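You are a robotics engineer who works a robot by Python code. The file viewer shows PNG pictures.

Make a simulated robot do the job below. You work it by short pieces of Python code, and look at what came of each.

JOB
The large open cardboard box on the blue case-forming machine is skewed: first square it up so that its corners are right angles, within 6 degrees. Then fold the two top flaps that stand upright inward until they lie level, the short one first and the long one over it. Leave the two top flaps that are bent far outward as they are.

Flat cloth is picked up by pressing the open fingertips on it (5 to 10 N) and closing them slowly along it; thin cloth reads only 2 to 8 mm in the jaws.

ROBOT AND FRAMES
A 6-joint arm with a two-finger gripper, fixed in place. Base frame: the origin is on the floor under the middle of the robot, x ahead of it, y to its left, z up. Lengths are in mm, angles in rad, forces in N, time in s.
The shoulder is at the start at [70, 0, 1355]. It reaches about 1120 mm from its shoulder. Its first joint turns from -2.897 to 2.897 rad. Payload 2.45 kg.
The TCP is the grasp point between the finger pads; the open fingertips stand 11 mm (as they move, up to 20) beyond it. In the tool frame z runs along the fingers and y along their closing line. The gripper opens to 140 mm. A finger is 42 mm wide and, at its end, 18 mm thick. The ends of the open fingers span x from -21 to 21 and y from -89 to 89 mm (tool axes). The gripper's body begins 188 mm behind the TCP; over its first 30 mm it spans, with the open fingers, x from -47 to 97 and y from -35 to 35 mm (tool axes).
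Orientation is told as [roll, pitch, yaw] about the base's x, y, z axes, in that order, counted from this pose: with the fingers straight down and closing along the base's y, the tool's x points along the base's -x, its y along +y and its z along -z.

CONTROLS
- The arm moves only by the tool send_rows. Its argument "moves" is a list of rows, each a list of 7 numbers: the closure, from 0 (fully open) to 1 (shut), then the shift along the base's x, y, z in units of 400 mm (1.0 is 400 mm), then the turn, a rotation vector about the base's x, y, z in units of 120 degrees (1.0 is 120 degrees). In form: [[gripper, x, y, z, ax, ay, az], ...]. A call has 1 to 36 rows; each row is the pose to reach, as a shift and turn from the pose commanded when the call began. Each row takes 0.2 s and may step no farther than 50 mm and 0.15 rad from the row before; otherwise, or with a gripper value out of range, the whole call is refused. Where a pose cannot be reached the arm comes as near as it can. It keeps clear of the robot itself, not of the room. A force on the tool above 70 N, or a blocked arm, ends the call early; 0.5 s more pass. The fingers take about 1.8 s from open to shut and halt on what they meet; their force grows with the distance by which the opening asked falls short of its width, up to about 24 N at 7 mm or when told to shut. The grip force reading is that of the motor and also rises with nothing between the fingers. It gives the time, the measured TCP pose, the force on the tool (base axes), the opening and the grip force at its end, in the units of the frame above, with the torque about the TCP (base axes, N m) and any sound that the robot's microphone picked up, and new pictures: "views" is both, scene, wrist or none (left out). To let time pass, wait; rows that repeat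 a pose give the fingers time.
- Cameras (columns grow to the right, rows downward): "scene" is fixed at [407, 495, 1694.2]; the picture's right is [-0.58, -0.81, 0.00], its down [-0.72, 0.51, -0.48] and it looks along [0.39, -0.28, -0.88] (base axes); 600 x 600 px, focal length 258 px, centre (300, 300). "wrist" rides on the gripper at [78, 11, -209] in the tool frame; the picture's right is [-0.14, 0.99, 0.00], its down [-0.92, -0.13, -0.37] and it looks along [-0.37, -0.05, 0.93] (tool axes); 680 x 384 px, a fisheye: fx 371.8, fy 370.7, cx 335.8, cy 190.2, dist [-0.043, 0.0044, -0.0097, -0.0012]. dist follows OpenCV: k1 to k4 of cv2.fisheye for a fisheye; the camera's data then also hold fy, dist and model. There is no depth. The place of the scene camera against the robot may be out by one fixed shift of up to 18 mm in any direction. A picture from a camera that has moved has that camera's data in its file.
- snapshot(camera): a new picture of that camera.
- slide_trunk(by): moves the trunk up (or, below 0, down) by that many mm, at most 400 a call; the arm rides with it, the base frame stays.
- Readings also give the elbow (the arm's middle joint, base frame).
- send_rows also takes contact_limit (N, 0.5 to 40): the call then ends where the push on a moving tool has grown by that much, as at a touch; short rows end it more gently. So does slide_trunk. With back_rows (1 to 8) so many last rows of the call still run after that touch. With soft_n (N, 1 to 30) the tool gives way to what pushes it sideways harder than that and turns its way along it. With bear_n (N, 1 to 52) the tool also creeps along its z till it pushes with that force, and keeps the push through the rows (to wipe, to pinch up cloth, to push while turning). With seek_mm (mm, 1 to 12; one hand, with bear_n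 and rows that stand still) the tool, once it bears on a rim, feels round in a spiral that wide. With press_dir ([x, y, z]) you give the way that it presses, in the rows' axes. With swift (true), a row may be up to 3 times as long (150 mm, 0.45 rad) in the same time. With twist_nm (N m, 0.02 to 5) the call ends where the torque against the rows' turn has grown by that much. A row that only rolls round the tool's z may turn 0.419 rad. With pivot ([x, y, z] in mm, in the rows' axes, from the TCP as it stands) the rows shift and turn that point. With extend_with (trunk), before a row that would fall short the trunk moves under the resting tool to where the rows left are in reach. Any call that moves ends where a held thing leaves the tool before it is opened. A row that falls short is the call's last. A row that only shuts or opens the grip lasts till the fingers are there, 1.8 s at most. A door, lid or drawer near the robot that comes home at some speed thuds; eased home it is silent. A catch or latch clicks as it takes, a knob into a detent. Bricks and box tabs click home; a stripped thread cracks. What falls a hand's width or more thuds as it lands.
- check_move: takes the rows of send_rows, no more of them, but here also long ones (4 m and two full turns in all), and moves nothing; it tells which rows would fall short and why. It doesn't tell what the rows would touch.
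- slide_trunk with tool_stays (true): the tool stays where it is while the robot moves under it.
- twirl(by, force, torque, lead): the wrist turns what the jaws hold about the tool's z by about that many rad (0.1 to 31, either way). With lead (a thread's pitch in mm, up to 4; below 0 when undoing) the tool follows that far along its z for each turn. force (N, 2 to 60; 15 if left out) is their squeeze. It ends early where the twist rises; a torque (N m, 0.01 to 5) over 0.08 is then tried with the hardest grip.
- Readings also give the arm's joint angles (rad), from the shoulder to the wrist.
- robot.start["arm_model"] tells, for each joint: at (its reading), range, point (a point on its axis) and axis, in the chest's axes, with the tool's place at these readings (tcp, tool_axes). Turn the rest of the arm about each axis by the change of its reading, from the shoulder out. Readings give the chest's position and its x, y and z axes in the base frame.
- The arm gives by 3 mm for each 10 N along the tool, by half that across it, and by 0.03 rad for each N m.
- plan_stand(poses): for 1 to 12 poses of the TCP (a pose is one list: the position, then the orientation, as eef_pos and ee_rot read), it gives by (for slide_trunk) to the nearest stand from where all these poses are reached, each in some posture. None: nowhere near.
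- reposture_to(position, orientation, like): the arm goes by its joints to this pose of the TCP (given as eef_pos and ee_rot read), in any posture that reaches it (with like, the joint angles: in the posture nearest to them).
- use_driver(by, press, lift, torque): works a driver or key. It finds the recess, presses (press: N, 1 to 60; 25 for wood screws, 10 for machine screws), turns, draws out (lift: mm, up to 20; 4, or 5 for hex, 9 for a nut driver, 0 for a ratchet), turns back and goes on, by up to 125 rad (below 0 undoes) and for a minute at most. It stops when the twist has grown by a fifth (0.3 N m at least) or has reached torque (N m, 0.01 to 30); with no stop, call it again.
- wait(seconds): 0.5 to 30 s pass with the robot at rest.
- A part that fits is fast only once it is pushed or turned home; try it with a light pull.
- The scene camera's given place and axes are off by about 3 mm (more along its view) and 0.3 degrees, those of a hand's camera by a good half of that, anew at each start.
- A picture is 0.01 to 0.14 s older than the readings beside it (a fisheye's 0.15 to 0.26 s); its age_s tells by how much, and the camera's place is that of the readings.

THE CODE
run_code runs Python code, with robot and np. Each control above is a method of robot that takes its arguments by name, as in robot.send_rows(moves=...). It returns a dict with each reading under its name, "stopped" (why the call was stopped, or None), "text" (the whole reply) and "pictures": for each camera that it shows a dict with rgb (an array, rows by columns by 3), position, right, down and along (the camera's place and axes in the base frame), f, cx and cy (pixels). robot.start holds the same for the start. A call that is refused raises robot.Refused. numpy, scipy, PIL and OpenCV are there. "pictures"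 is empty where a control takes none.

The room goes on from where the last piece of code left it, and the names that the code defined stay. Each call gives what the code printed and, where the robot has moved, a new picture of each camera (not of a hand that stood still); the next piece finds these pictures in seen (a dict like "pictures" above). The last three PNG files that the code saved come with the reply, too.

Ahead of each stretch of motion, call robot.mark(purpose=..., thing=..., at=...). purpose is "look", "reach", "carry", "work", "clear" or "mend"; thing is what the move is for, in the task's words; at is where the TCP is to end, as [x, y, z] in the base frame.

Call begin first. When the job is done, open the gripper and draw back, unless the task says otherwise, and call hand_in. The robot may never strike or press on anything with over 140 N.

Request:
begin()

```text
The code runs in /workdir/runs/start0.
time_s: 0.0
eef_pos: [361.1, 456.7, 1369.3]
ee_rot: [-0.001, 0.0, 0.0]
force: [0.3, -0.3, -0.7]
ft_torque: [-0.01, -0.04, -0.01]
finger_gap: 140.0
grasp_force: 0.1
joint angles: [-1.004, 0.295, 0.0, 1.517, 0.0, 1.33, 1.004]
elbow: [153.7, 135.1, 1741.7]
trunk travel left (down, up): [-165.0, 65.0]
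chest position: [40.6, 0.0, 1355.3]
chest axes: [[1.0, -0.0002, 0.0], [0.0002, 1.0, 0.0], [0.0, 0.0, 1.0]]
at 0 s; pictures: scene, wrist
```

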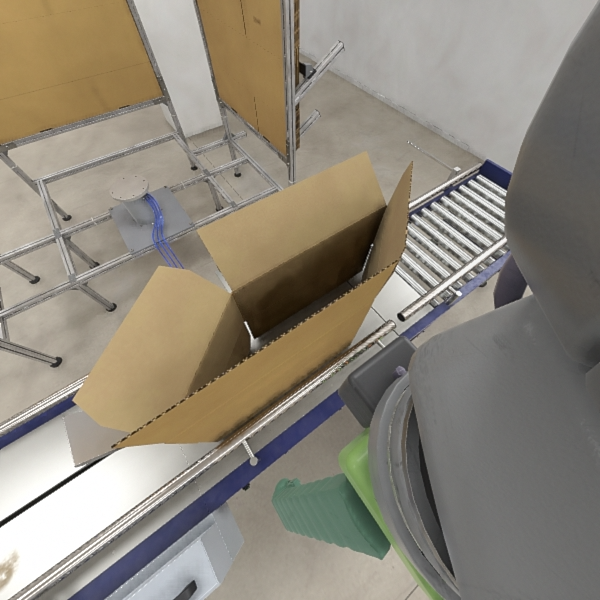

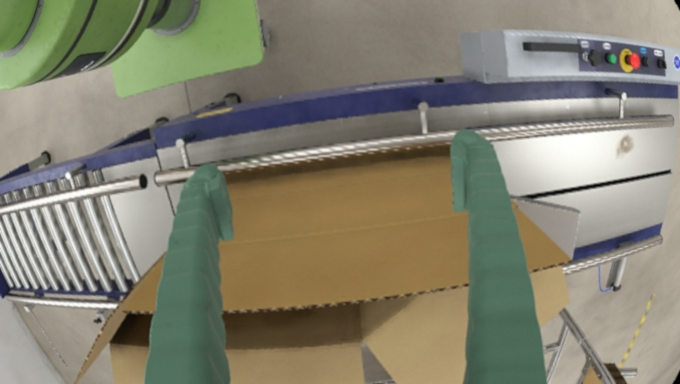

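```python
from PIL import Image
import cv2, json
s=robot.start
print({k:v for k,v in s.items() if k not in('pictures','text')})
for c,p in s['pictures'].items():
    print(c,{k:v for k,v in p.items() if k!='rgb'})
Image.fromarray(s['pictures']['scene']['rgb']).crop((40,120,460,520)).resize((1260,1200),Image.LANCZOS).save('sc.png')
Image.fromarray(s['pictures']['wrist']['rgb']).resize((1360,768),Image.LANCZOS).save('wr.png')
```

```text
{'stopped': None, 'time_s': 0.0, 'eef_pos': [361.1, 456.7, 1369.3], 'ee_rot': [-0.001, 0.0, 0.0], 'force': [0.3, -0.3, -0.7], 'ft_torque': [-0.01, -0.04, -0.01], 'finger_gap': 140.0, 'grasp_force': 0.1, 'joint angles': [-1.004, 0.295, 0.0, 1.517, 0.0, 1.33, 1.004], 'elbow': [153.7, 135.1, 1741.7], 'trunk travel left (down, up)': [-165.0, 65.0], 'chest position': [40.6, 0.0, 1355.3], 'chest axes': [[1.0, -0.0002, 0.0], [0.0002, 1.0, 0.0], [0.0, 0.0, 1.0]], 'arm_model': {'at': [-1.00269, 0.29531, 0.0, 1.51634, 0.0, 1.32994, 1.00322], 'range': [[-2.86234, 2.86234], [-1.46608, 2.05949], [0.0, 0.0], [0.03491, 2.56563], [-2.86234, 2.86234], [-2.00713, 2.00713], [-3.00197, 3.00197]], 'point': [[30.0, 0.0, -175.0], [30.0, 0.0, 0.0], [49.5, 30.6, 119.4], [115.8, 134.4, 386.3], [185.1, 243.0, 395.9], [321.5, 456.8, 333.6], [321.5, 456.8, 263.6]], 'axis': [[0.0, 0.0, -1.0], [-0.8429, 0.538, 0.0], [0.0, 0.0, 0.0], [-0.8429, 0.538, 0.0], [0.5225, 0.8186, -0.2386], [-0.8429, 0.538, -0.0001], [0.0001, 0.0, -1.0]], 'slides': [False, False, False, False, False, False, False], 'tcp': [321.6, 456.7, 13.6], 'tool_axes': [[-1.0, 0.0005, -0.0001], [0.0005, 1.0, 0.0], [0.0001, 0.0, -1.0]]}}
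scene {'position': array([ 407. ,  495. , 1694.2]), 'right': array([-0.5804, -0.8144,  0.    ]), 'down': array([-0.7159,  0.5102, -0.4767]), 'along': array([ 0.3882, -0.2767, -0.879 ]), 'f': 258.3, 'cx': 300.0, 'cy': 300.0, 'age_s': 0.063}
wrist {'position': array([ 282.9,  467.6, 1577.5]), 'right': array([1.371e-01, 9.905e-01, 4.000e-04]), 'down': array([ 0.9203, -0.1275,  0.3697]), 'along': array([ 0.3662, -0.0504, -0.9292]), 'f': 371.8, 'cx': 335.8, 'cy': 190.2, 'fy': 370.7, 'dist': array([-0.043 ,  0.0044, -0.0097, -0.0012]), 'model': 'fisheye', 'age_s': 0.198}
at 0 s; pictures: sc.png, wr.png
```

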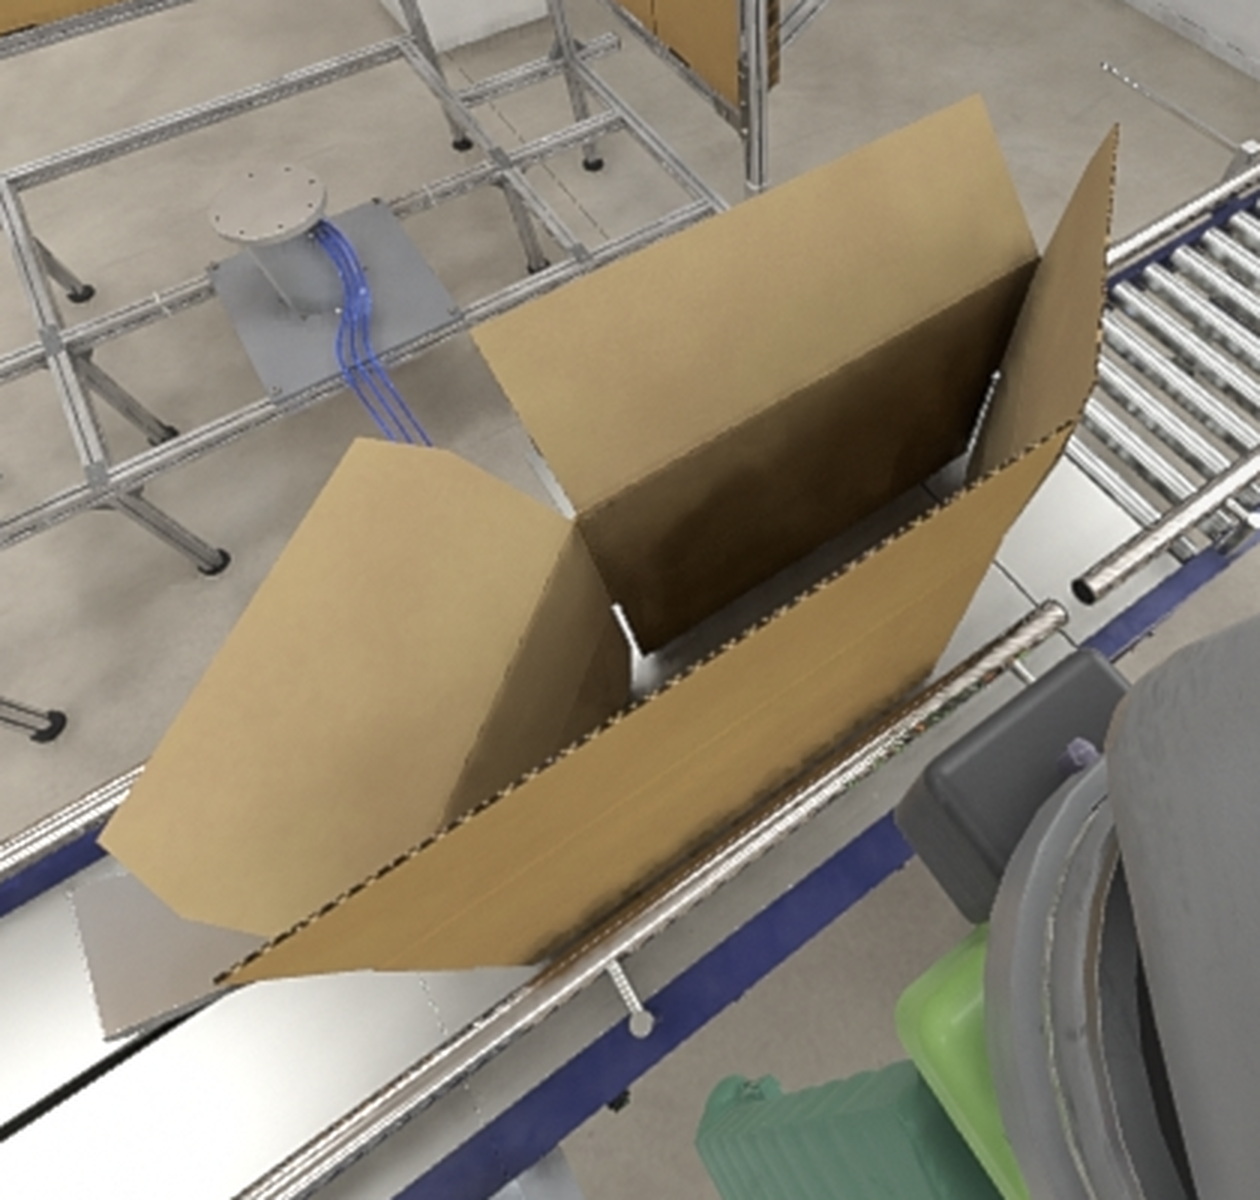

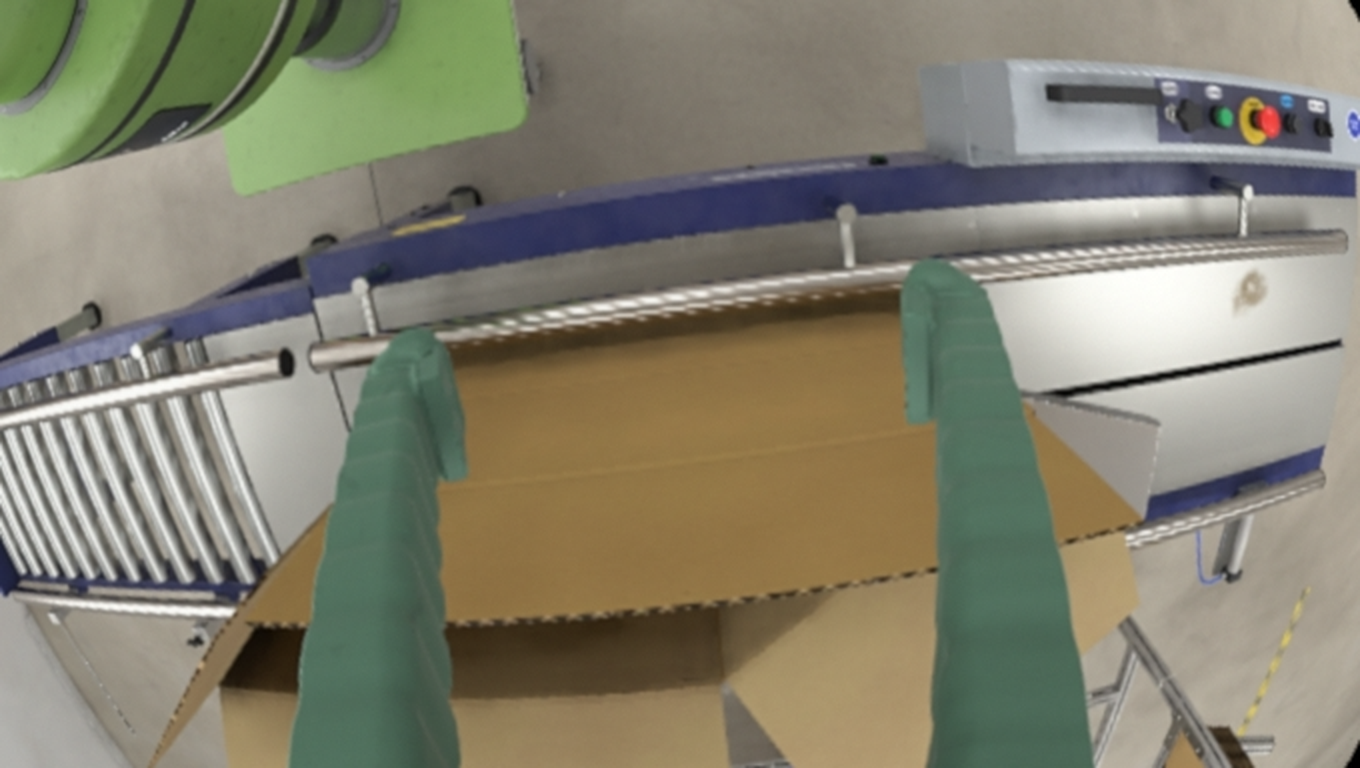

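```python
def ray(p,u,v):
    if p.get('model')=='fisheye':
        K=np.array([[p['f'],0,p['cx']],[0,p['fy'],p['cy']],[0,0,1.]])
        xd=(u-p['cx'])/p['f']; yd=(v-p['cy'])/p['fy']; td=np.hypot(xd,yd); t=td
        k=p['dist']
        for i in range(30):
            t=td/(1+k[0]*t**2+k[1]*t**4+k[2]*t**6+k[3]*t**8)
        d=np.array([np.sin(t)*xd/max(td,1e-9),np.sin(t)*yd/max(td,1e-9),np.cos(t)])
    else:
        d=np.array([(u-p['cx'])/p['f'],(v-p['cy'])/p['f'],1])
    w=d[0]*np.array(p['right'])+d[1]*np.array(p['down'])+d[2]*np.array(p['along'])
    return np.array(p['position'],float),w/np.linalg.norm(w)
def proj(p,X):
    X=np.atleast_2d(np.array(X,float))-p['position']
    x=X@p['right'];y=X@p['down'];z=X@p['along']
    if p.get('model')=='fisheye':
        r=np.hypot(x,y);t=np.arctan2(r,z);k=p['dist']
        td=t*(1+k[0]*t**2+k[1]*t**4+k[2]*t**6+k[3]*t**8)
        return np.c_[p['cx']+p['f']*td*x/r,p['cy']+p['fy']*td*y/r]
    return np.c_[p['cx']+p['f']*x/z,p['cy']+p['f']*y/z]
def tri(*rays):
    A=np.zeros((3,3));b=np.zeros(3)
    for o,d in rays:
        M=np.eye(3)-np.outer(d,d);A+=M;b+=M@o
    X=np.linalg.solve(A,b)
    return X,[float(np.linalg.norm(np.cross(X-o,d))) for o,d in rays]
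def atz(p,u,v,z):
    o,d=ray(p,u,v);return o+d*(z-o[2])/d[2]
def zoom(p,box,k,name,grid=10,gain=1):
    from PIL import ImageDraw
    a=p['rgb']
    if gain!=1: a=(255*(a/255.)**(1/gain)).astype(np.uint8)
    im=Image.fromarray(a).crop(box).resize(((box[2]-box[0])*k,(box[3]-box[1])*k),Image.BICUBIC)
    d=ImageDraw.Draw(im)
    for x in range((box[0]//grid+1)*grid,box[2],grid):
        X=(x-box[0])*k; d.line([(X,0),(X,8)],fill=(255,0,0)); d.text((X+2,8),str(x),fill=(255,0,0))
        for y in range((box[1]//grid+1)*grid,box[3],grid):
            Y=(y-box[1])*k; d.ellipse([X-1,Y-1,X+1,Y+1],fill=(255,0,0))
    for y in range((box[1]//grid+1)*grid,box[3],grid):
        Y=(y-box[1])*k; d.line([(0,Y),(8,Y)],fill=(255,0,0)); d.text((10,Y-5),str(y),fill=(255,0,0))
    im.save(name)
S0=s['pictures']['scene'];W0=s['pictures']['wrist']
np.set_printoptions(precision=1,suppress=True)
for n,a,b in [('flapL',(112.3,447.3),(571.5,261)),('flapR',(398.3,260.7),(121.5,311)),('farL',(231.7,292.7),(362.5,341)),('farR',(386.7,206),(110.5,343)),('post',(253.7,461),(423.5,107)),('railend',(394,324),(156,178)),('rail2',(401,317),(143,181))]:
    print(n,tri(ray(S0,*a),ray(W0,*b)))
zoom(S0,(50,250,280,490),5,'a.png',20)
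zoom(S0,(290,140,440,370),6,'b.png',20)
zoom(W0,(480,160,680,384),5,'c.png',20)
```

```text
flapL (array([ 568.1,  745.1, 1227.4]), [4.480615273576574, 4.4806152735764195])
flapR (array([ 567.8,  110.2, 1225.2]), [1.2283302911526144, 1.2283302911525749])
farL (array([ 834.9,  441.8, 1033.4]), [4.738050541117794, 4.73805054111793])
farR (array([ 827.9, -182.9, 1039.8]), [3.4047649468813526, 3.4047649468813446])
post (array([444.6, 657.6, 695.7]), [3.7915021666411532, 3.791502166641005])
railend (array([527.6, -74.3, 689.6]), [2.3732415423964377, 2.3732415423964413])
rail2 (array([ 536.4, -137.3,  665.1]), [2.196556397256812, 2.196556397256959])
at 0 s; pictures: a.png, b.png, c.png
```

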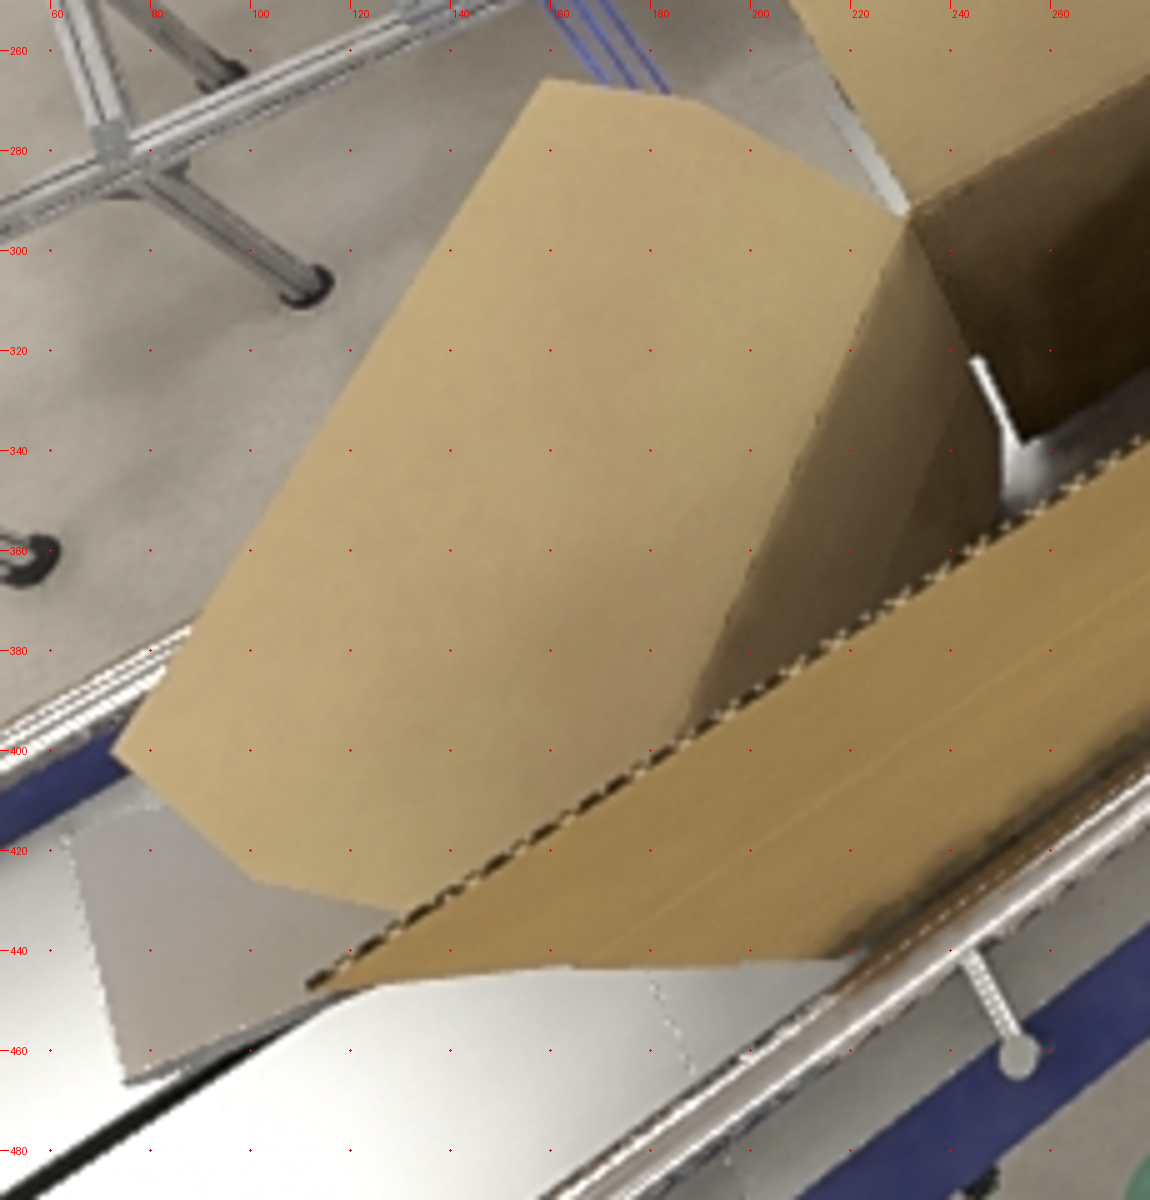

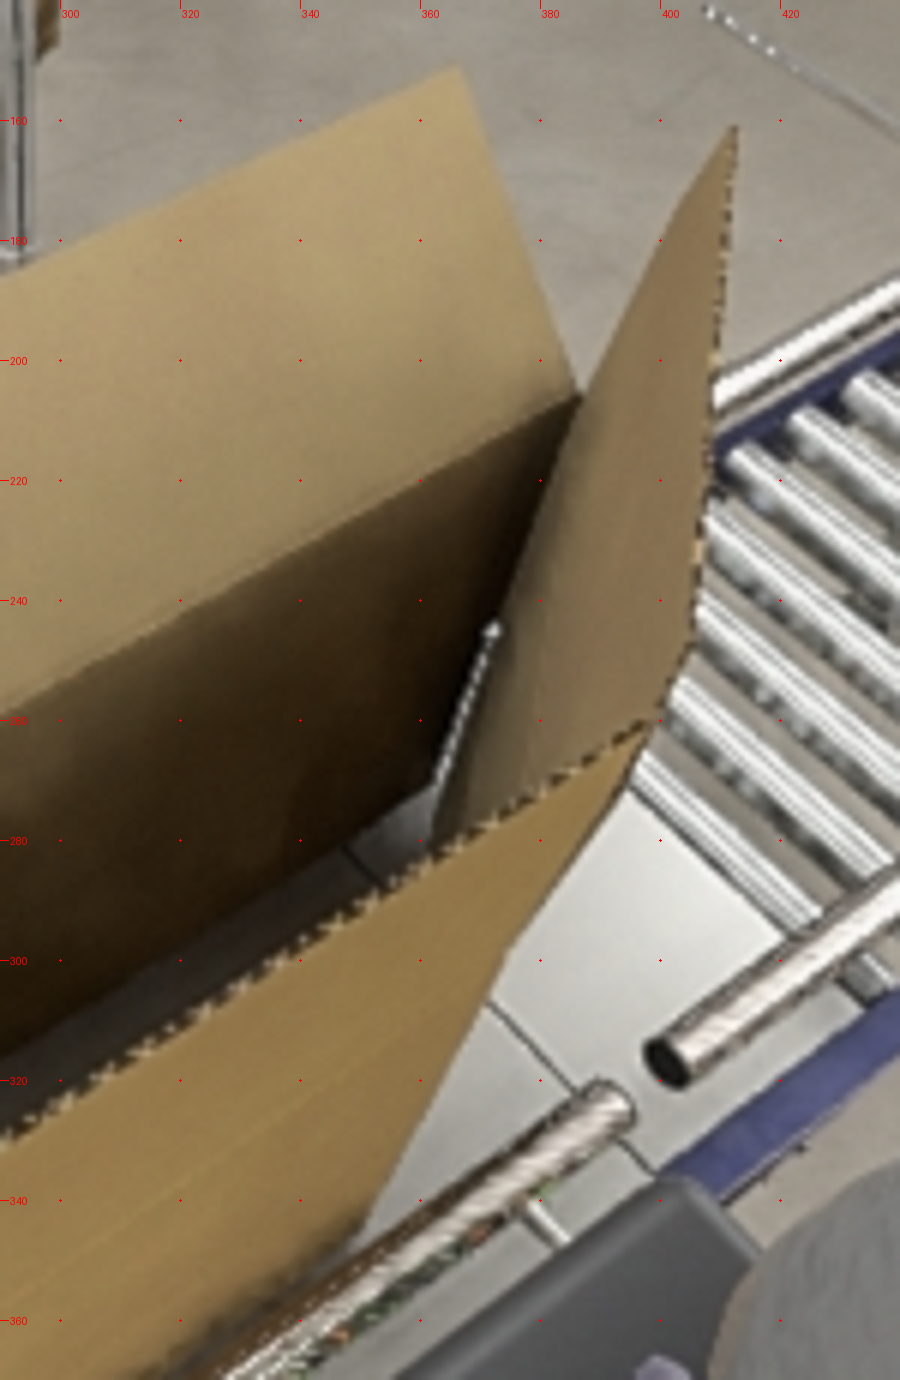

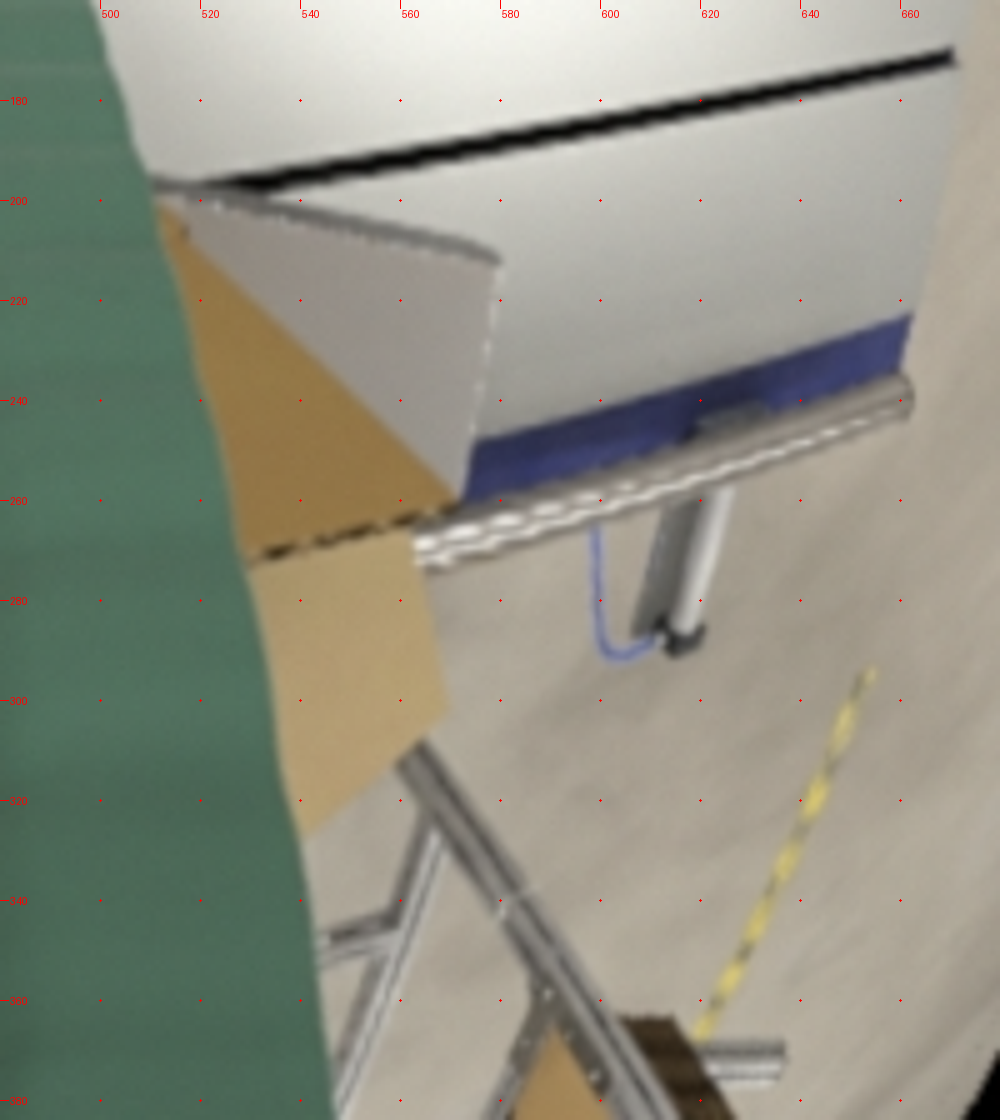

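```python
for n,a,b in [('plate',(75,466),(579.5,212)),('Lflap near tip',(72,400.7),(570,302))]:
    print(n,tri(ray(S0,*a),ray(W0,*b)))
for z in (800,850,900,950):
    print(z,atz(S0,75,466,z),atz(S0,62.5,417.5,z),atz(W0,579.5,212,z),atz(W0,573,252,z))
for n,uv in dict(NL=(164,443),NR=(375,299),FL=(231.7,292.7),FR=(386.7,206)).items():
    print(n,atz(S0,*uv,1035))
def onplane(p,u,v,P,n):
    o,d=ray(p,u,v);n=np.array(n,float);return o+d*((np.array(P)-o)@n)/(d@n)
for uv in [(245,321),(254,338),(372,244),(362,271)]:
    print(onplane(S0,*uv,[832,0,0],[1,0,0]))
for uv in [(412.3,161.3),(405.7,246)]:
    print(atz(S0,*uv,1230))
for uv in [(0,424),(88,378),(409,205),(440,189),(0,612),(394,324)]:
    print(uv,atz(S0,*uv,690))
snaps=[robot.snapshot(camera='scene')['pictures']['scene']['rgb'].astype(float) for i in range(6)]
Sa=dict(S0);Sa['rgb']=np.mean(snaps,0).astype(np.uint8)
zoom(Sa,(0,0,600,600),2,'a.png',50)
zoom(Sa,(200,190,400,380),6,'b.png',20,gain=1.8)
zoom(Sa,(0,350,200,550),6,'c.png',20)
```

```text
plate (array([ 704. , 1024.6,  876.6]), [5.040706470941759, 5.04070647094151])
Lflap near tip (array([ 719. ,  822.7, 1157.1]), [4.394968537261217, 4.394968537261537])
800 [ 734.2 1068.8  800. ] [ 893.5 1069.6  800. ] [ 748.  1091.2  800. ] [ 880.8 1092.8  800. ]
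850 [ 715.9 1036.7  850. ] [ 866.3 1037.5  850. ] [ 718.1 1051.1  850. ] [ 842.4 1052.6  850. ]
900 [ 697.6 1004.6  900. ] [ 839.1 1005.4  900. ] [ 688.2 1011.   900. ] [ 803.9 1012.4  900. ]
950 [679.3 972.5 950. ] [811.9 973.2 950. ] [658.3 970.9 950. ] [765.5 972.2 950. ]
NL [ 578.6  745.6 1035. ]
NR [ 574.2  107.9 1035. ]
FL [ 835.   437.3 1035. ]
FR [ 831.1 -192.4 1035. ]
[832.  437.1 834.3]
[832.  432.7 649.8]
[ 832.  -189.1  830.4]
[ 832.  -188.4  628.7]
[ 794.6 -179.1 1230. ]
[ 585.9   68.2 1230. ]
(0, 424) [1058.4 1323.6  690. ]
(88, 378) [1043.5 1030.8  690. ]
(409, 205) [ 987.2 -658.1  690. ]
(440, 189) [ 974.9 -901.3  690. ]
(0, 612) [ 543.4 1382.3  690. ]
(394, 324) [527.1 -76.7 690. ]
at 0 s; pictures: a.png, b.png, c.png
```

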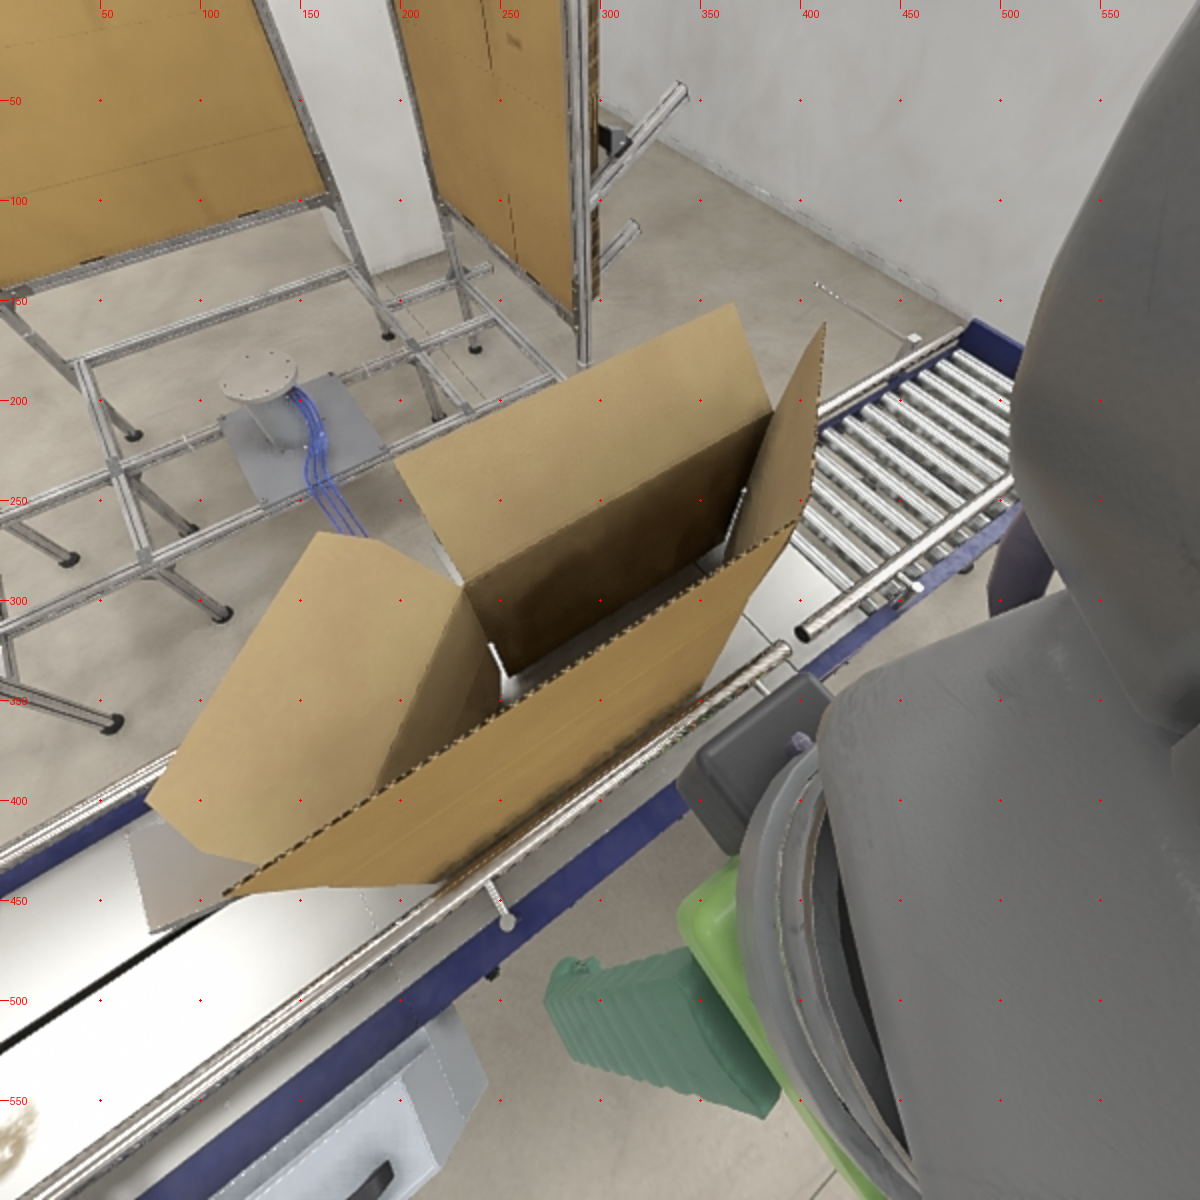

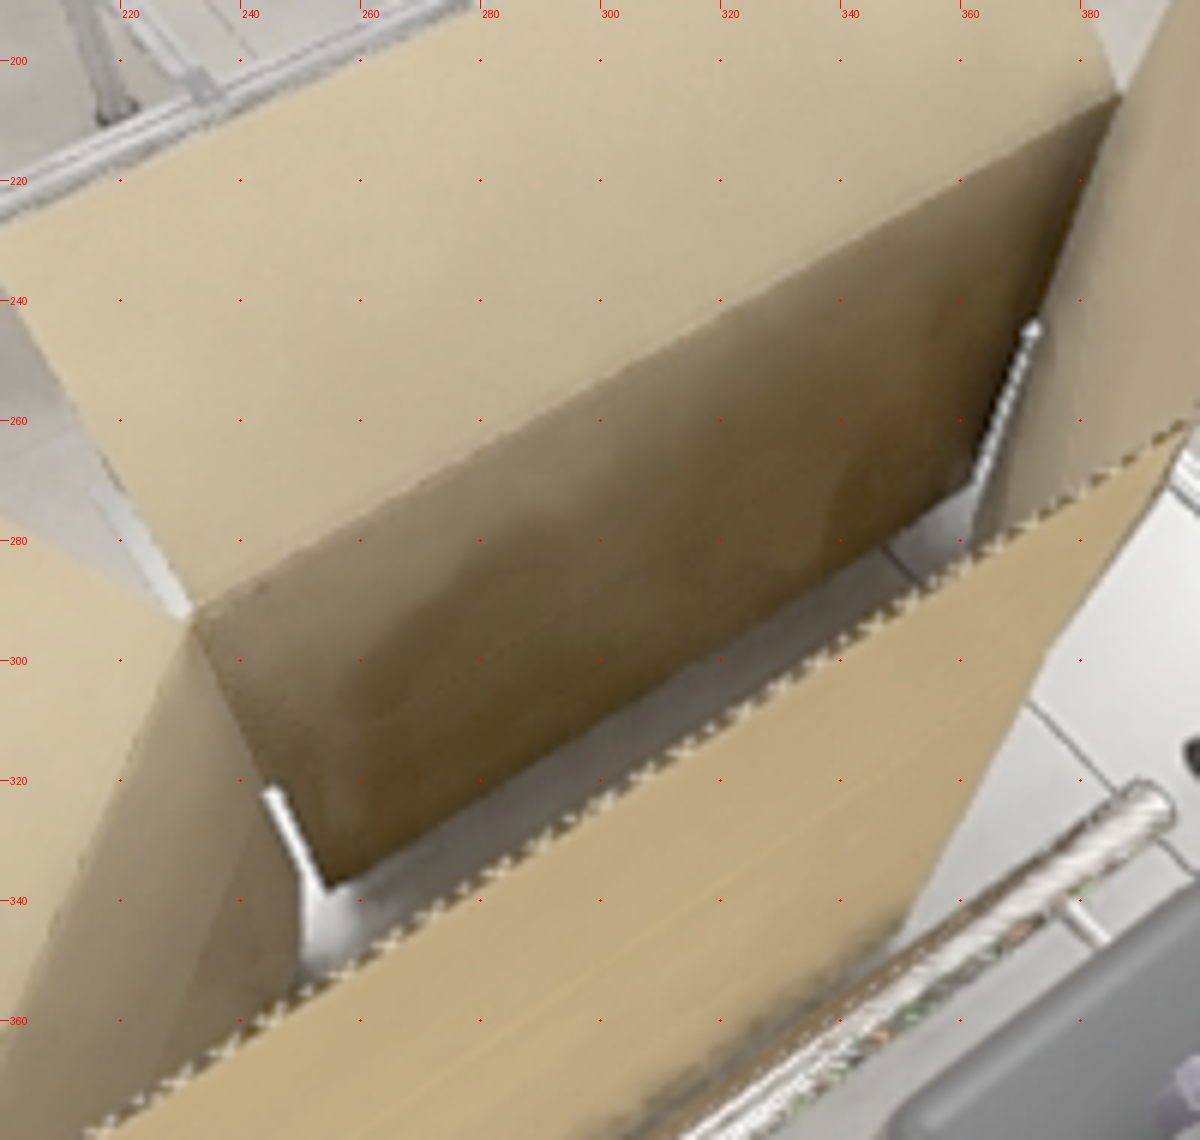

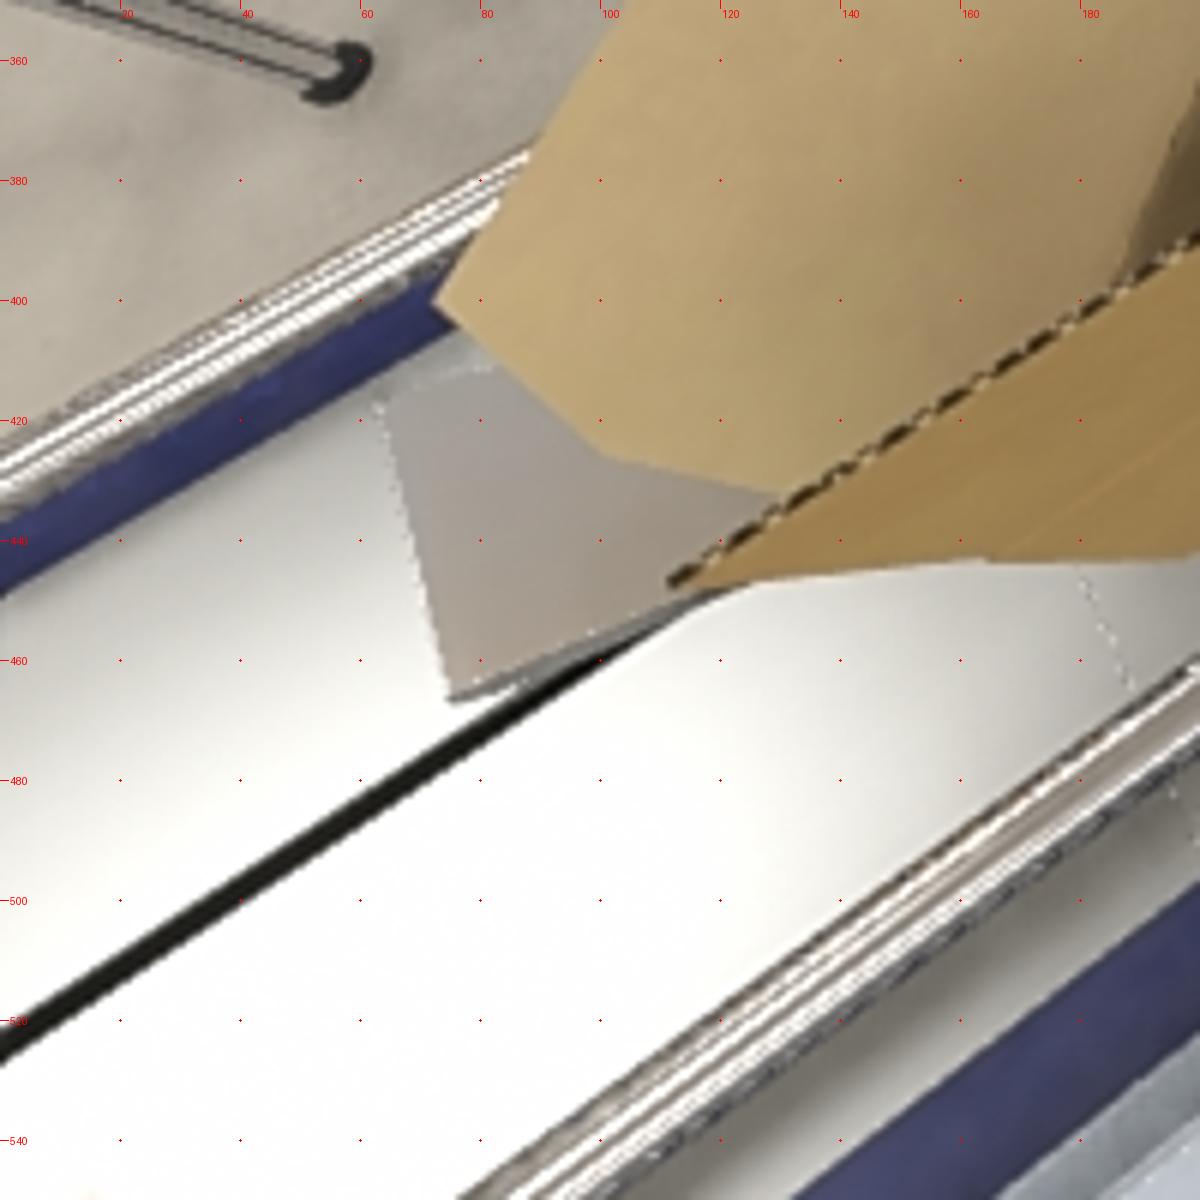

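```python
from scipy.spatial.transform import Rotation as Rot, Slerp
from scipy.optimize import least_squares
R0=np.diag([-1.,1,-1])
def Rof(rpy): return Rot.from_euler('xyz',rpy).as_matrix()@R0
def rpyof(R): return Rot.from_matrix(R@R0.T).as_euler('xyz')
def Rtool(yaw,lean,side=0):
    # degrees: heading, fingers leaning forward along heading, fingers leaning to the right of heading
    return (Rot.from_euler('z',yaw,degrees=True)*Rot.from_euler('y',-lean,degrees=True)*Rot.from_euler('x',-side,degrees=True)).as_matrix()@R0
am=s['arm_model']
def fk(q,chest=(40.6,0,1355.3)):
    R=np.eye(3);t=np.zeros(3);pts=[]
    for i in range(7):
        p=np.array(am['point'][i]);a=np.array(am['axis'][i])
        pts.append(R@p+t+chest)
        Ri=Rot.from_rotvec(a*(q[i]-am['at'][i])).as_matrix()
        t=t+R@(p-Ri@p);R=R@Ri
    return R@np.array(am['tcp'])+t+chest,R@np.array(am['tool_axes']).T,pts
def ik(P,R,q0):
    def f(q):
        p,r,_=fk(q);return np.r_[(p-P)/300,Rot.from_matrix(r@R.T).as_rotvec(),1e-3*(q-q0)]
    o=least_squares(f,q0);return o.x,np.linalg.norm(o.fun[:3])*300
cmd=dict(P=np.array(s['eef_pos']),R=Rof(s['ee_rot']),q=np.array(s['joint angles']))
def rows_of(poses):
    return [[float(g),*((P-cmd['P'])/400).tolist(),*(Rot.from_matrix(R@cmd['R'].T).as_rotvec()/np.radians(120)).tolist()] for P,R,g in poses]
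def go(poses,**kw):
    r=robot.send_rows(moves=rows_of(poses),**kw)
    if r['stopped']: cmd['P']=np.array(r['eef_pos']);cmd['R']=Rof(r['ee_rot'])
    else: cmd['P']=np.array(poses[-1][0],float);cmd['R']=poses[-1][1]
    cmd['q']=np.array(r['joint angles'])
    print(r['text']);print('cmd',cmd['P'])
    return r
def bez(ctrl,t):
    c=[np.array(x,float) for x in ctrl]
    while len(c)>1: c=[a*(1-t)+b*t for a,b in zip(c,c[1:])]
    return c[0]
def ease(n,k=3):
    w=np.array([min(1,(i+.5)/k,(n-i-.5)/k) for i in range(n)]);return np.cumsum(w)/w.sum()
def curve(ctrl,R1,g0,g1,n,P0=None,Ra=None):
    P0=cmd['P'] if P0 is None else P0; Ra=cmd['R'] if Ra is None else Ra
    ts=np.linspace(0,1,300);pp=np.array([bez([P0]+list(ctrl),t) for t in ts])
    L=np.r_[0,np.cumsum(np.linalg.norm(np.diff(pp,axis=0),axis=1))]
    sl=Slerp([0,1],Rot.from_matrix([Ra,R1]))
    return [(bez([P0]+list(ctrl),np.interp(e*L[-1],L,ts)),sl(min(e,1)).as_matrix(),min(1,g0+(g1-g0)*min(1,e*1.3))) for e in ease(n)]
def show(poses,every=3,q=None):
    q=cmd['q'].copy() if q is None else q
    for i,(P,R,g) in enumerate(poses):
        q,e=ik(P,R,q)
        if i%every==0 or i==len(poses)-1: print(i,P,[round(float(x),2) for x in q],round(e,1))
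    return q
leg1=curve([(365,250,1369),(440,-50,1330)],Rtool(25,15,5),0,1,16)
q=show(leg1)
for th in (50,25,0,-10):
    t=np.radians(th);P=np.array([574+330*np.cos(t)-25*np.sin(t),108-330*np.sin(t)-25*np.cos(t),985])
    q=show([(P,Rtool(90-th,35,20),1)],q=q)
print(robot.check_move(moves=rows_of(leg1))['text'])
def wcam(P,R):
    p=dict(W0);Ra=Rof(s['ee_rot']);M=R@Ra.T
    p['position']=P+M@(W0['position']-s['eef_pos'])
    for k in('right','down','along'):p[k]=M@W0[k]
    return p
print(proj(wcam(*leg1[-1][:2]),[[568,745,1227],[568,110,1227],[574,108,1035],[831,-192,1035],[795,-179,1230],[586,68,1230],[527,-75,690]]))
```

```text
0 [ 361.2  450.1 1369.3] [-1.0, 0.28, -0.0, 1.54, -0.0, 1.32, 1.0] 0.0
3 [ 366.6  357.7 1367.2] [-0.91, 0.09, 0.0, 1.79, -0.05, 1.23, 0.84] 0.0
6 [ 380.8  239.8 1360.3] [-0.72, -0.12, 0.0, 2.04, -0.09, 1.13, 0.58] 0.0
9 [ 401.1  123.  1350.1] [-0.42, -0.27, 0.0, 2.22, -0.08, 1.03, 0.18] 0.0
12 [ 426.1    7.4 1337.2] [-0.0, -0.31, 0.0, 2.29, 0.03, 0.92, -0.39] 0.0
15 [ 440.  -50. 1330.] [0.21, -0.28, 0.0, 2.29, 0.11, 0.87, -0.69] 0.0
0 [ 767.  -160.9  985. ] [0.36, 0.92, 0.0, 1.86, -0.88, -0.41, -0.01] 0.0
0 [862.5 -54.1 985. ] [0.26, 1.07, 0.0, 1.45, -1.78, -0.5, 0.66] 0.0
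0 [904.  83. 985.] [0.12, 1.26, 0.0, 1.0, -2.2, -0.79, 0.9] 0.0
0 [903.3 140.7 985. ] [0.06, 1.34, 0.0, 0.81, -2.29, -0.93, 0.93] 0.0
every row is in reach
[[675.1 295.6]
 [444.5 252.6]
 [419.4 163.3]
 [213.5 231.8]
 [188.5 306.7]
 [405.1 257.8]
 [327.5  42.5]]
at 0 s; pictures: scene, wrist
```

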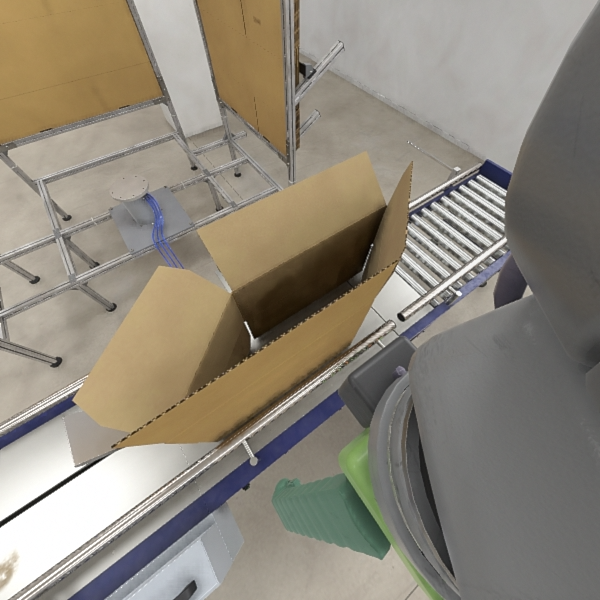

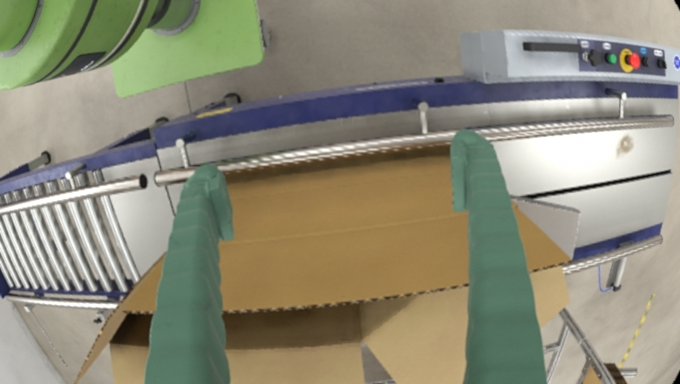

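```python
def pushpose(th,off=25,r=330,z=985,NR=(574,108)):
    t=np.radians(th);P=np.array([NR[0]+r*np.cos(t)-off*np.sin(t),NR[1]-r*np.sin(t)-off*np.cos(t),z])
    return P,Rtool(90-th,33,18-th*0.7),1
leg1=curve([(365,250,1369),(470,-60,1330)],Rtool(20,14,-8),0,1,17)
q=show(leg1)
P,R,_=pushpose(50,90)
leg2=curve([(520,-210,1300),(620,-260,1080),P],R,1,1,16,P0=leg1[-1][0],Ra=leg1[-1][1])
q=show(leg2,q=q)
q=show([pushpose(t) for t in range(50,-16,-5)],2,q=q)
print(proj(wcam(*leg1[-1][:2]),[[568,745,1227],[568,110,1227],[574,108,1035],[831,-192,1035],[795,-179,1230],[586,68,1230],[527,-75,690]]))
```

```text
0 [ 361.2  450.4 1369.3] [-1.0, 0.28, -0.0, 1.54, -0.0, 1.32, 0.99] 0.0
3 [ 367.6  362.  1367.3] [-0.89, 0.08, 0.0, 1.8, -0.01, 1.21, 0.83] 0.0
6 [ 385.1  249.6 1361.2] [-0.66, -0.12, 0.0, 2.04, 0.01, 1.11, 0.51] 0.0
9 [ 410.3  138.9 1352.1] [-0.32, -0.23, 0.0, 2.17, 0.09, 1.05, 0.06] 0.0
12 [ 441.    29.8 1340.7] [0.08, -0.2, 0.0, 2.19, 0.21, 1.02, -0.48] 0.0
15 [ 468.   -54.  1330.7] [0.34, -0.1, 0.0, 2.13, 0.3, 1.03, -0.85] 0.0
16 [ 470.  -60. 1330.] [0.36, -0.09, 0.0, 2.12, 0.31, 1.03, -0.87] 0.0
0 [ 472.   -65.8 1328.7] [0.37, -0.07, 0.0, 2.11, 0.32, 1.04, -0.9] 0.0
3 [ 505.5 -137.8 1291.8] [0.55, 0.12, 0.0, 2.01, 0.41, 1.02, -1.21] 0.0
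6 [ 557.8 -197.3 1211.3] [0.64, 0.42, 0.0, 1.86, 0.53, 0.99, -1.5] 0.0
9 [ 615.9 -223.7 1117.8] [0.66, 0.71, 0.0, 1.66, 0.62, 0.98, -1.7] 0.0
12 [ 681.  -219.  1025.4] [0.62, 1.01, 0.0, 1.38, 0.7, 1.03, -1.81] 0.0
15 [ 717.2 -202.6  985. ] [0.58, 1.15, 0.0, 1.22, 0.73, 1.07, -1.83] 0.0
0 [ 767.  -160.9  985. ] [0.5, 1.2, 0.0, 1.1, 0.74, 1.07, -1.72] 0.0
2 [ 810.7 -123.3  985. ] [0.41, 1.23, 0.0, 1.0, 0.71, 1.05, -1.74] 0.0
4 [847.3 -78.7 985. ] [0.33, 1.26, 0.0, 0.94, 0.7, 1.01, -1.79] 0.0
6 [875.5 -28.4 985. ] [0.25, 1.27, 0.0, 0.91, 0.71, 0.95, -1.87] 0.0
8 [894.6  26.1 985. ] [0.18, 1.28, 0.0, 0.91, 0.76, 0.89, -1.99] 0.0
10 [904.  83. 985.] [0.11, 1.27, 0.0, 0.95, 0.85, 0.82, -2.16] 0.0
12 [903.3 140.7 985. ] [0.05, 1.26, 0.0, 1.01, 0.98, 0.77, -2.36] 0.0
13 [899.2 169.3 985. ] [0.03, 1.25, 0.0, 1.05, 1.06, 0.75, -2.48] 0.0
[[656.2 237.2]
 [443.6 223.6]
 [391.7 147.7]
 [187.5 253.6]
 [180.9 333.4]
 [406.4 235.4]
 [274.3  47.3]]
at 0 s; pictures: none, as the robot has not moved
```

```python
robot.mark(purpose='reach',thing='large open cardboard box',at=[717,-203,985])
r=go(leg1,views='both')
W1=r['pictures']['wrist'];S1=r['pictures']['scene']
zoom(W1,(0,0,680,384),2,'a.png',40)
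```

```text
time_s: 3.9
eef_pos: [471.8, -60.7, 1329.4]
ee_rot: [0.141, -0.242, 0.345]
force: [0.2, 0.0, -0.3]
ft_torque: [0.01, 0.01, 0.01]
finger_gap: 0.2
grasp_force: 22.7
joint angles: [0.356, -0.082, 0.0, 2.117, 0.309, 1.035, -0.866]
elbow: [74.5, -0.0, 1771.4]
joints allow a turn about the tool's z of: [3.84, -2.094]
trunk travel left (down, up): [-165.0, 65.0]
chest position: [40.8, 0.0, 1355.3]
chest axes: [[1.0, 0.0, -0.0002], [0.0, 1.0, 0.0], [0.0002, 0.0, 1.0]]
cmd [ 470.  -60. 1330.]
at 4 s; pictures: scene, wrist, a.png
```

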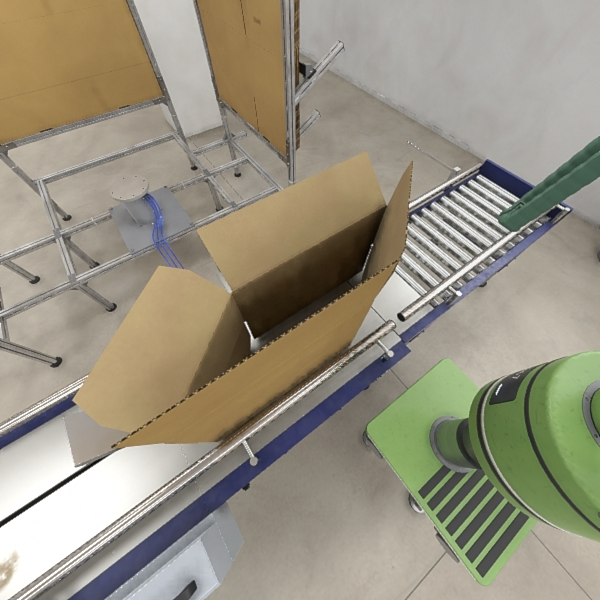

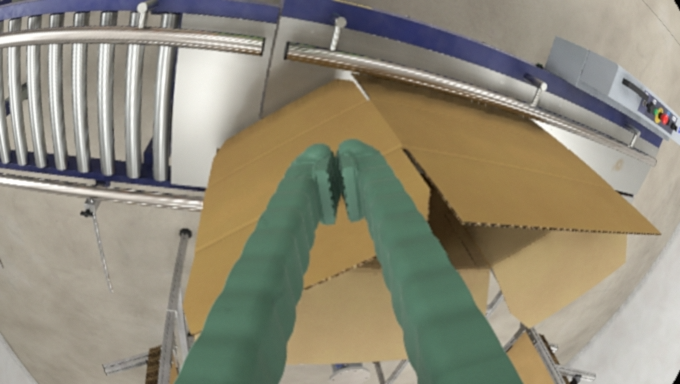

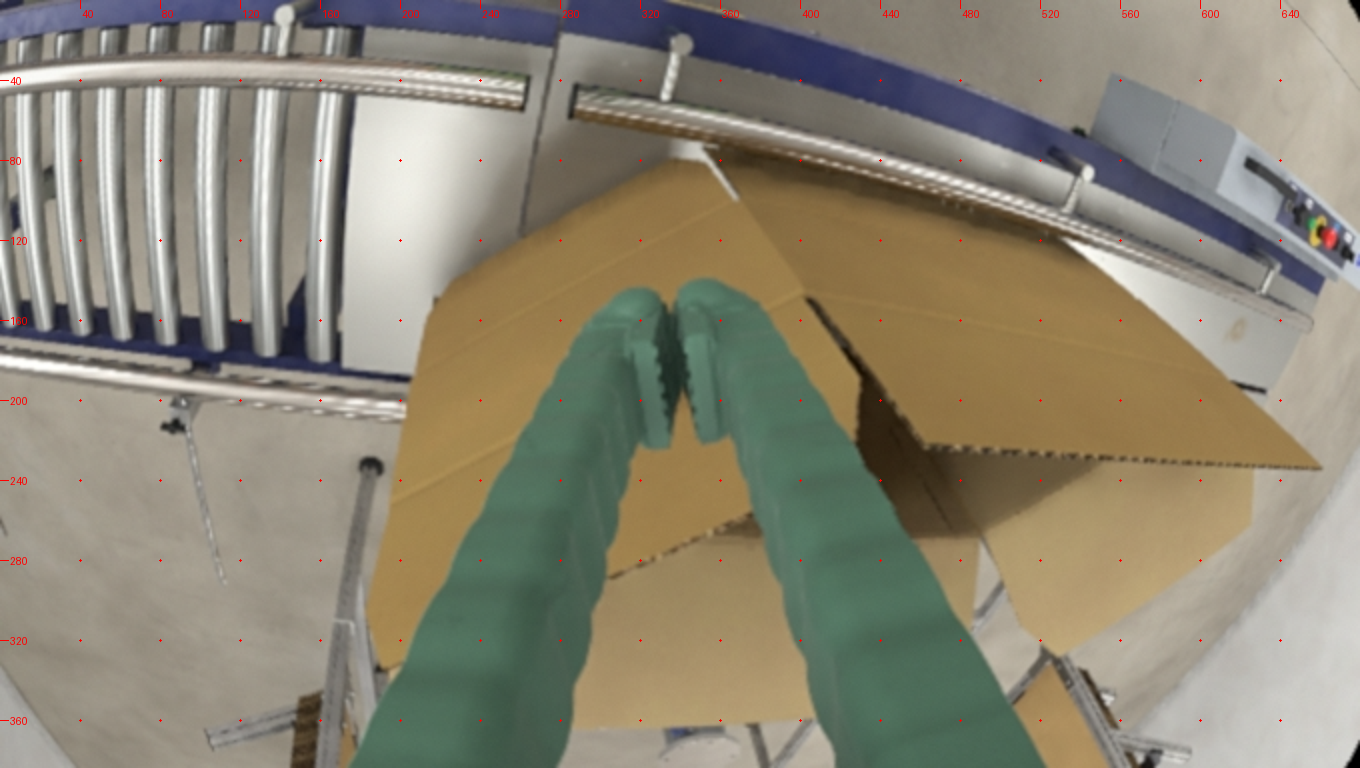

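```python
W1=seen['wrist']
obs={
'flapL':dict(S=(111.5,447.3),W0=(571.5,261),W1=(660.5,234)),
'flapR':dict(S=(398.3,260.3),W0=(121.5,311),W1=(461.5,223)),
'FL':dict(S=(231.7,292.7),W0=(362.5,341),W1=(489.5,267.5)),
'FR':dict(S=(386.9,206),W0=(110.5,343),W1=(195.5,251)),
'NR':dict(S=(374.7,299),W1=(402,147.5)),
'NL':dict(S=(164,443),W1=(610,186)),
'post':dict(S=(253.7,461),W0=(423.5,107),W1=(543.5,86.5)),
'post2':dict(S=(391,354),W0=(180,143.5),W1=(341,22)),
'railend':dict(S=(393,323),W0=(156,178),W1=(287,50.5)),
'rail2':dict(S=(401,317),W0=(143,181),W1=(263,46)),
'Ltip':dict(S=(72,400.7),W0=(570,302),W1=(626,261)),
'Ltip2':dict(S=(158.7,265.7),W1=(531,327.5)),
'Rtipfar':dict(S=(412.3,161.3),W1=(191,334.5)),
'slotNR':dict(W1=(369,100.5)),
}
def shifted(p,d):
    p=dict(p);p['position']=np.array(p['position'])+d;return p
def solve(d):
    cams=dict(S=shifted(S0,d),W0=W0,W1=W1);res=[];X={}
    for n,o in obs.items():
        if len(o)<2: continue
        X[n]=tri(*[ray(cams[c],*uv) for c,uv in o.items()])[0]
        for c,uv in o.items(): res+=list(proj(cams[c],X[n])[0]-uv)
    return np.r_[res,d/15],X
o=least_squares(lambda d:solve(d)[0],np.zeros(3));dS=o.x
print(dS,o.fun.std(),abs(o.fun).max())
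X=solve(dS)[1]
for n in X: print(n,X[n])
SC=shifted(S0,dS)
print(proj(SC,r['eef_pos']))
```

```text
[-7.1  6.8 -1.5] 0.6410945579746774 2.369425884869173
flapL [ 560.6  744.4 1233.6]
flapR [ 558.1  124.2 1236.7]
FL [ 824.7  445.6 1039.2]
FR [ 821.4 -178.7 1038.6]
NR [ 566.6  120.1 1042.3]
NL [ 572.3  758.  1019.1]
post [437.7 655.7 722.9]
post2 [435.6  50.3 727.3]
railend [519.8 -49.3 725.2]
rail2 [ 521.8 -101.3  715.3]
Ltip [ 705.   818.1 1166.5]
Ltip2 [ 909.8  566.9 1169.8]
Rtipfar [ 784.  -165.6 1234.1]
[[513.9 215.1]]
at 4 s; pictures: none, as the robot has not moved
```

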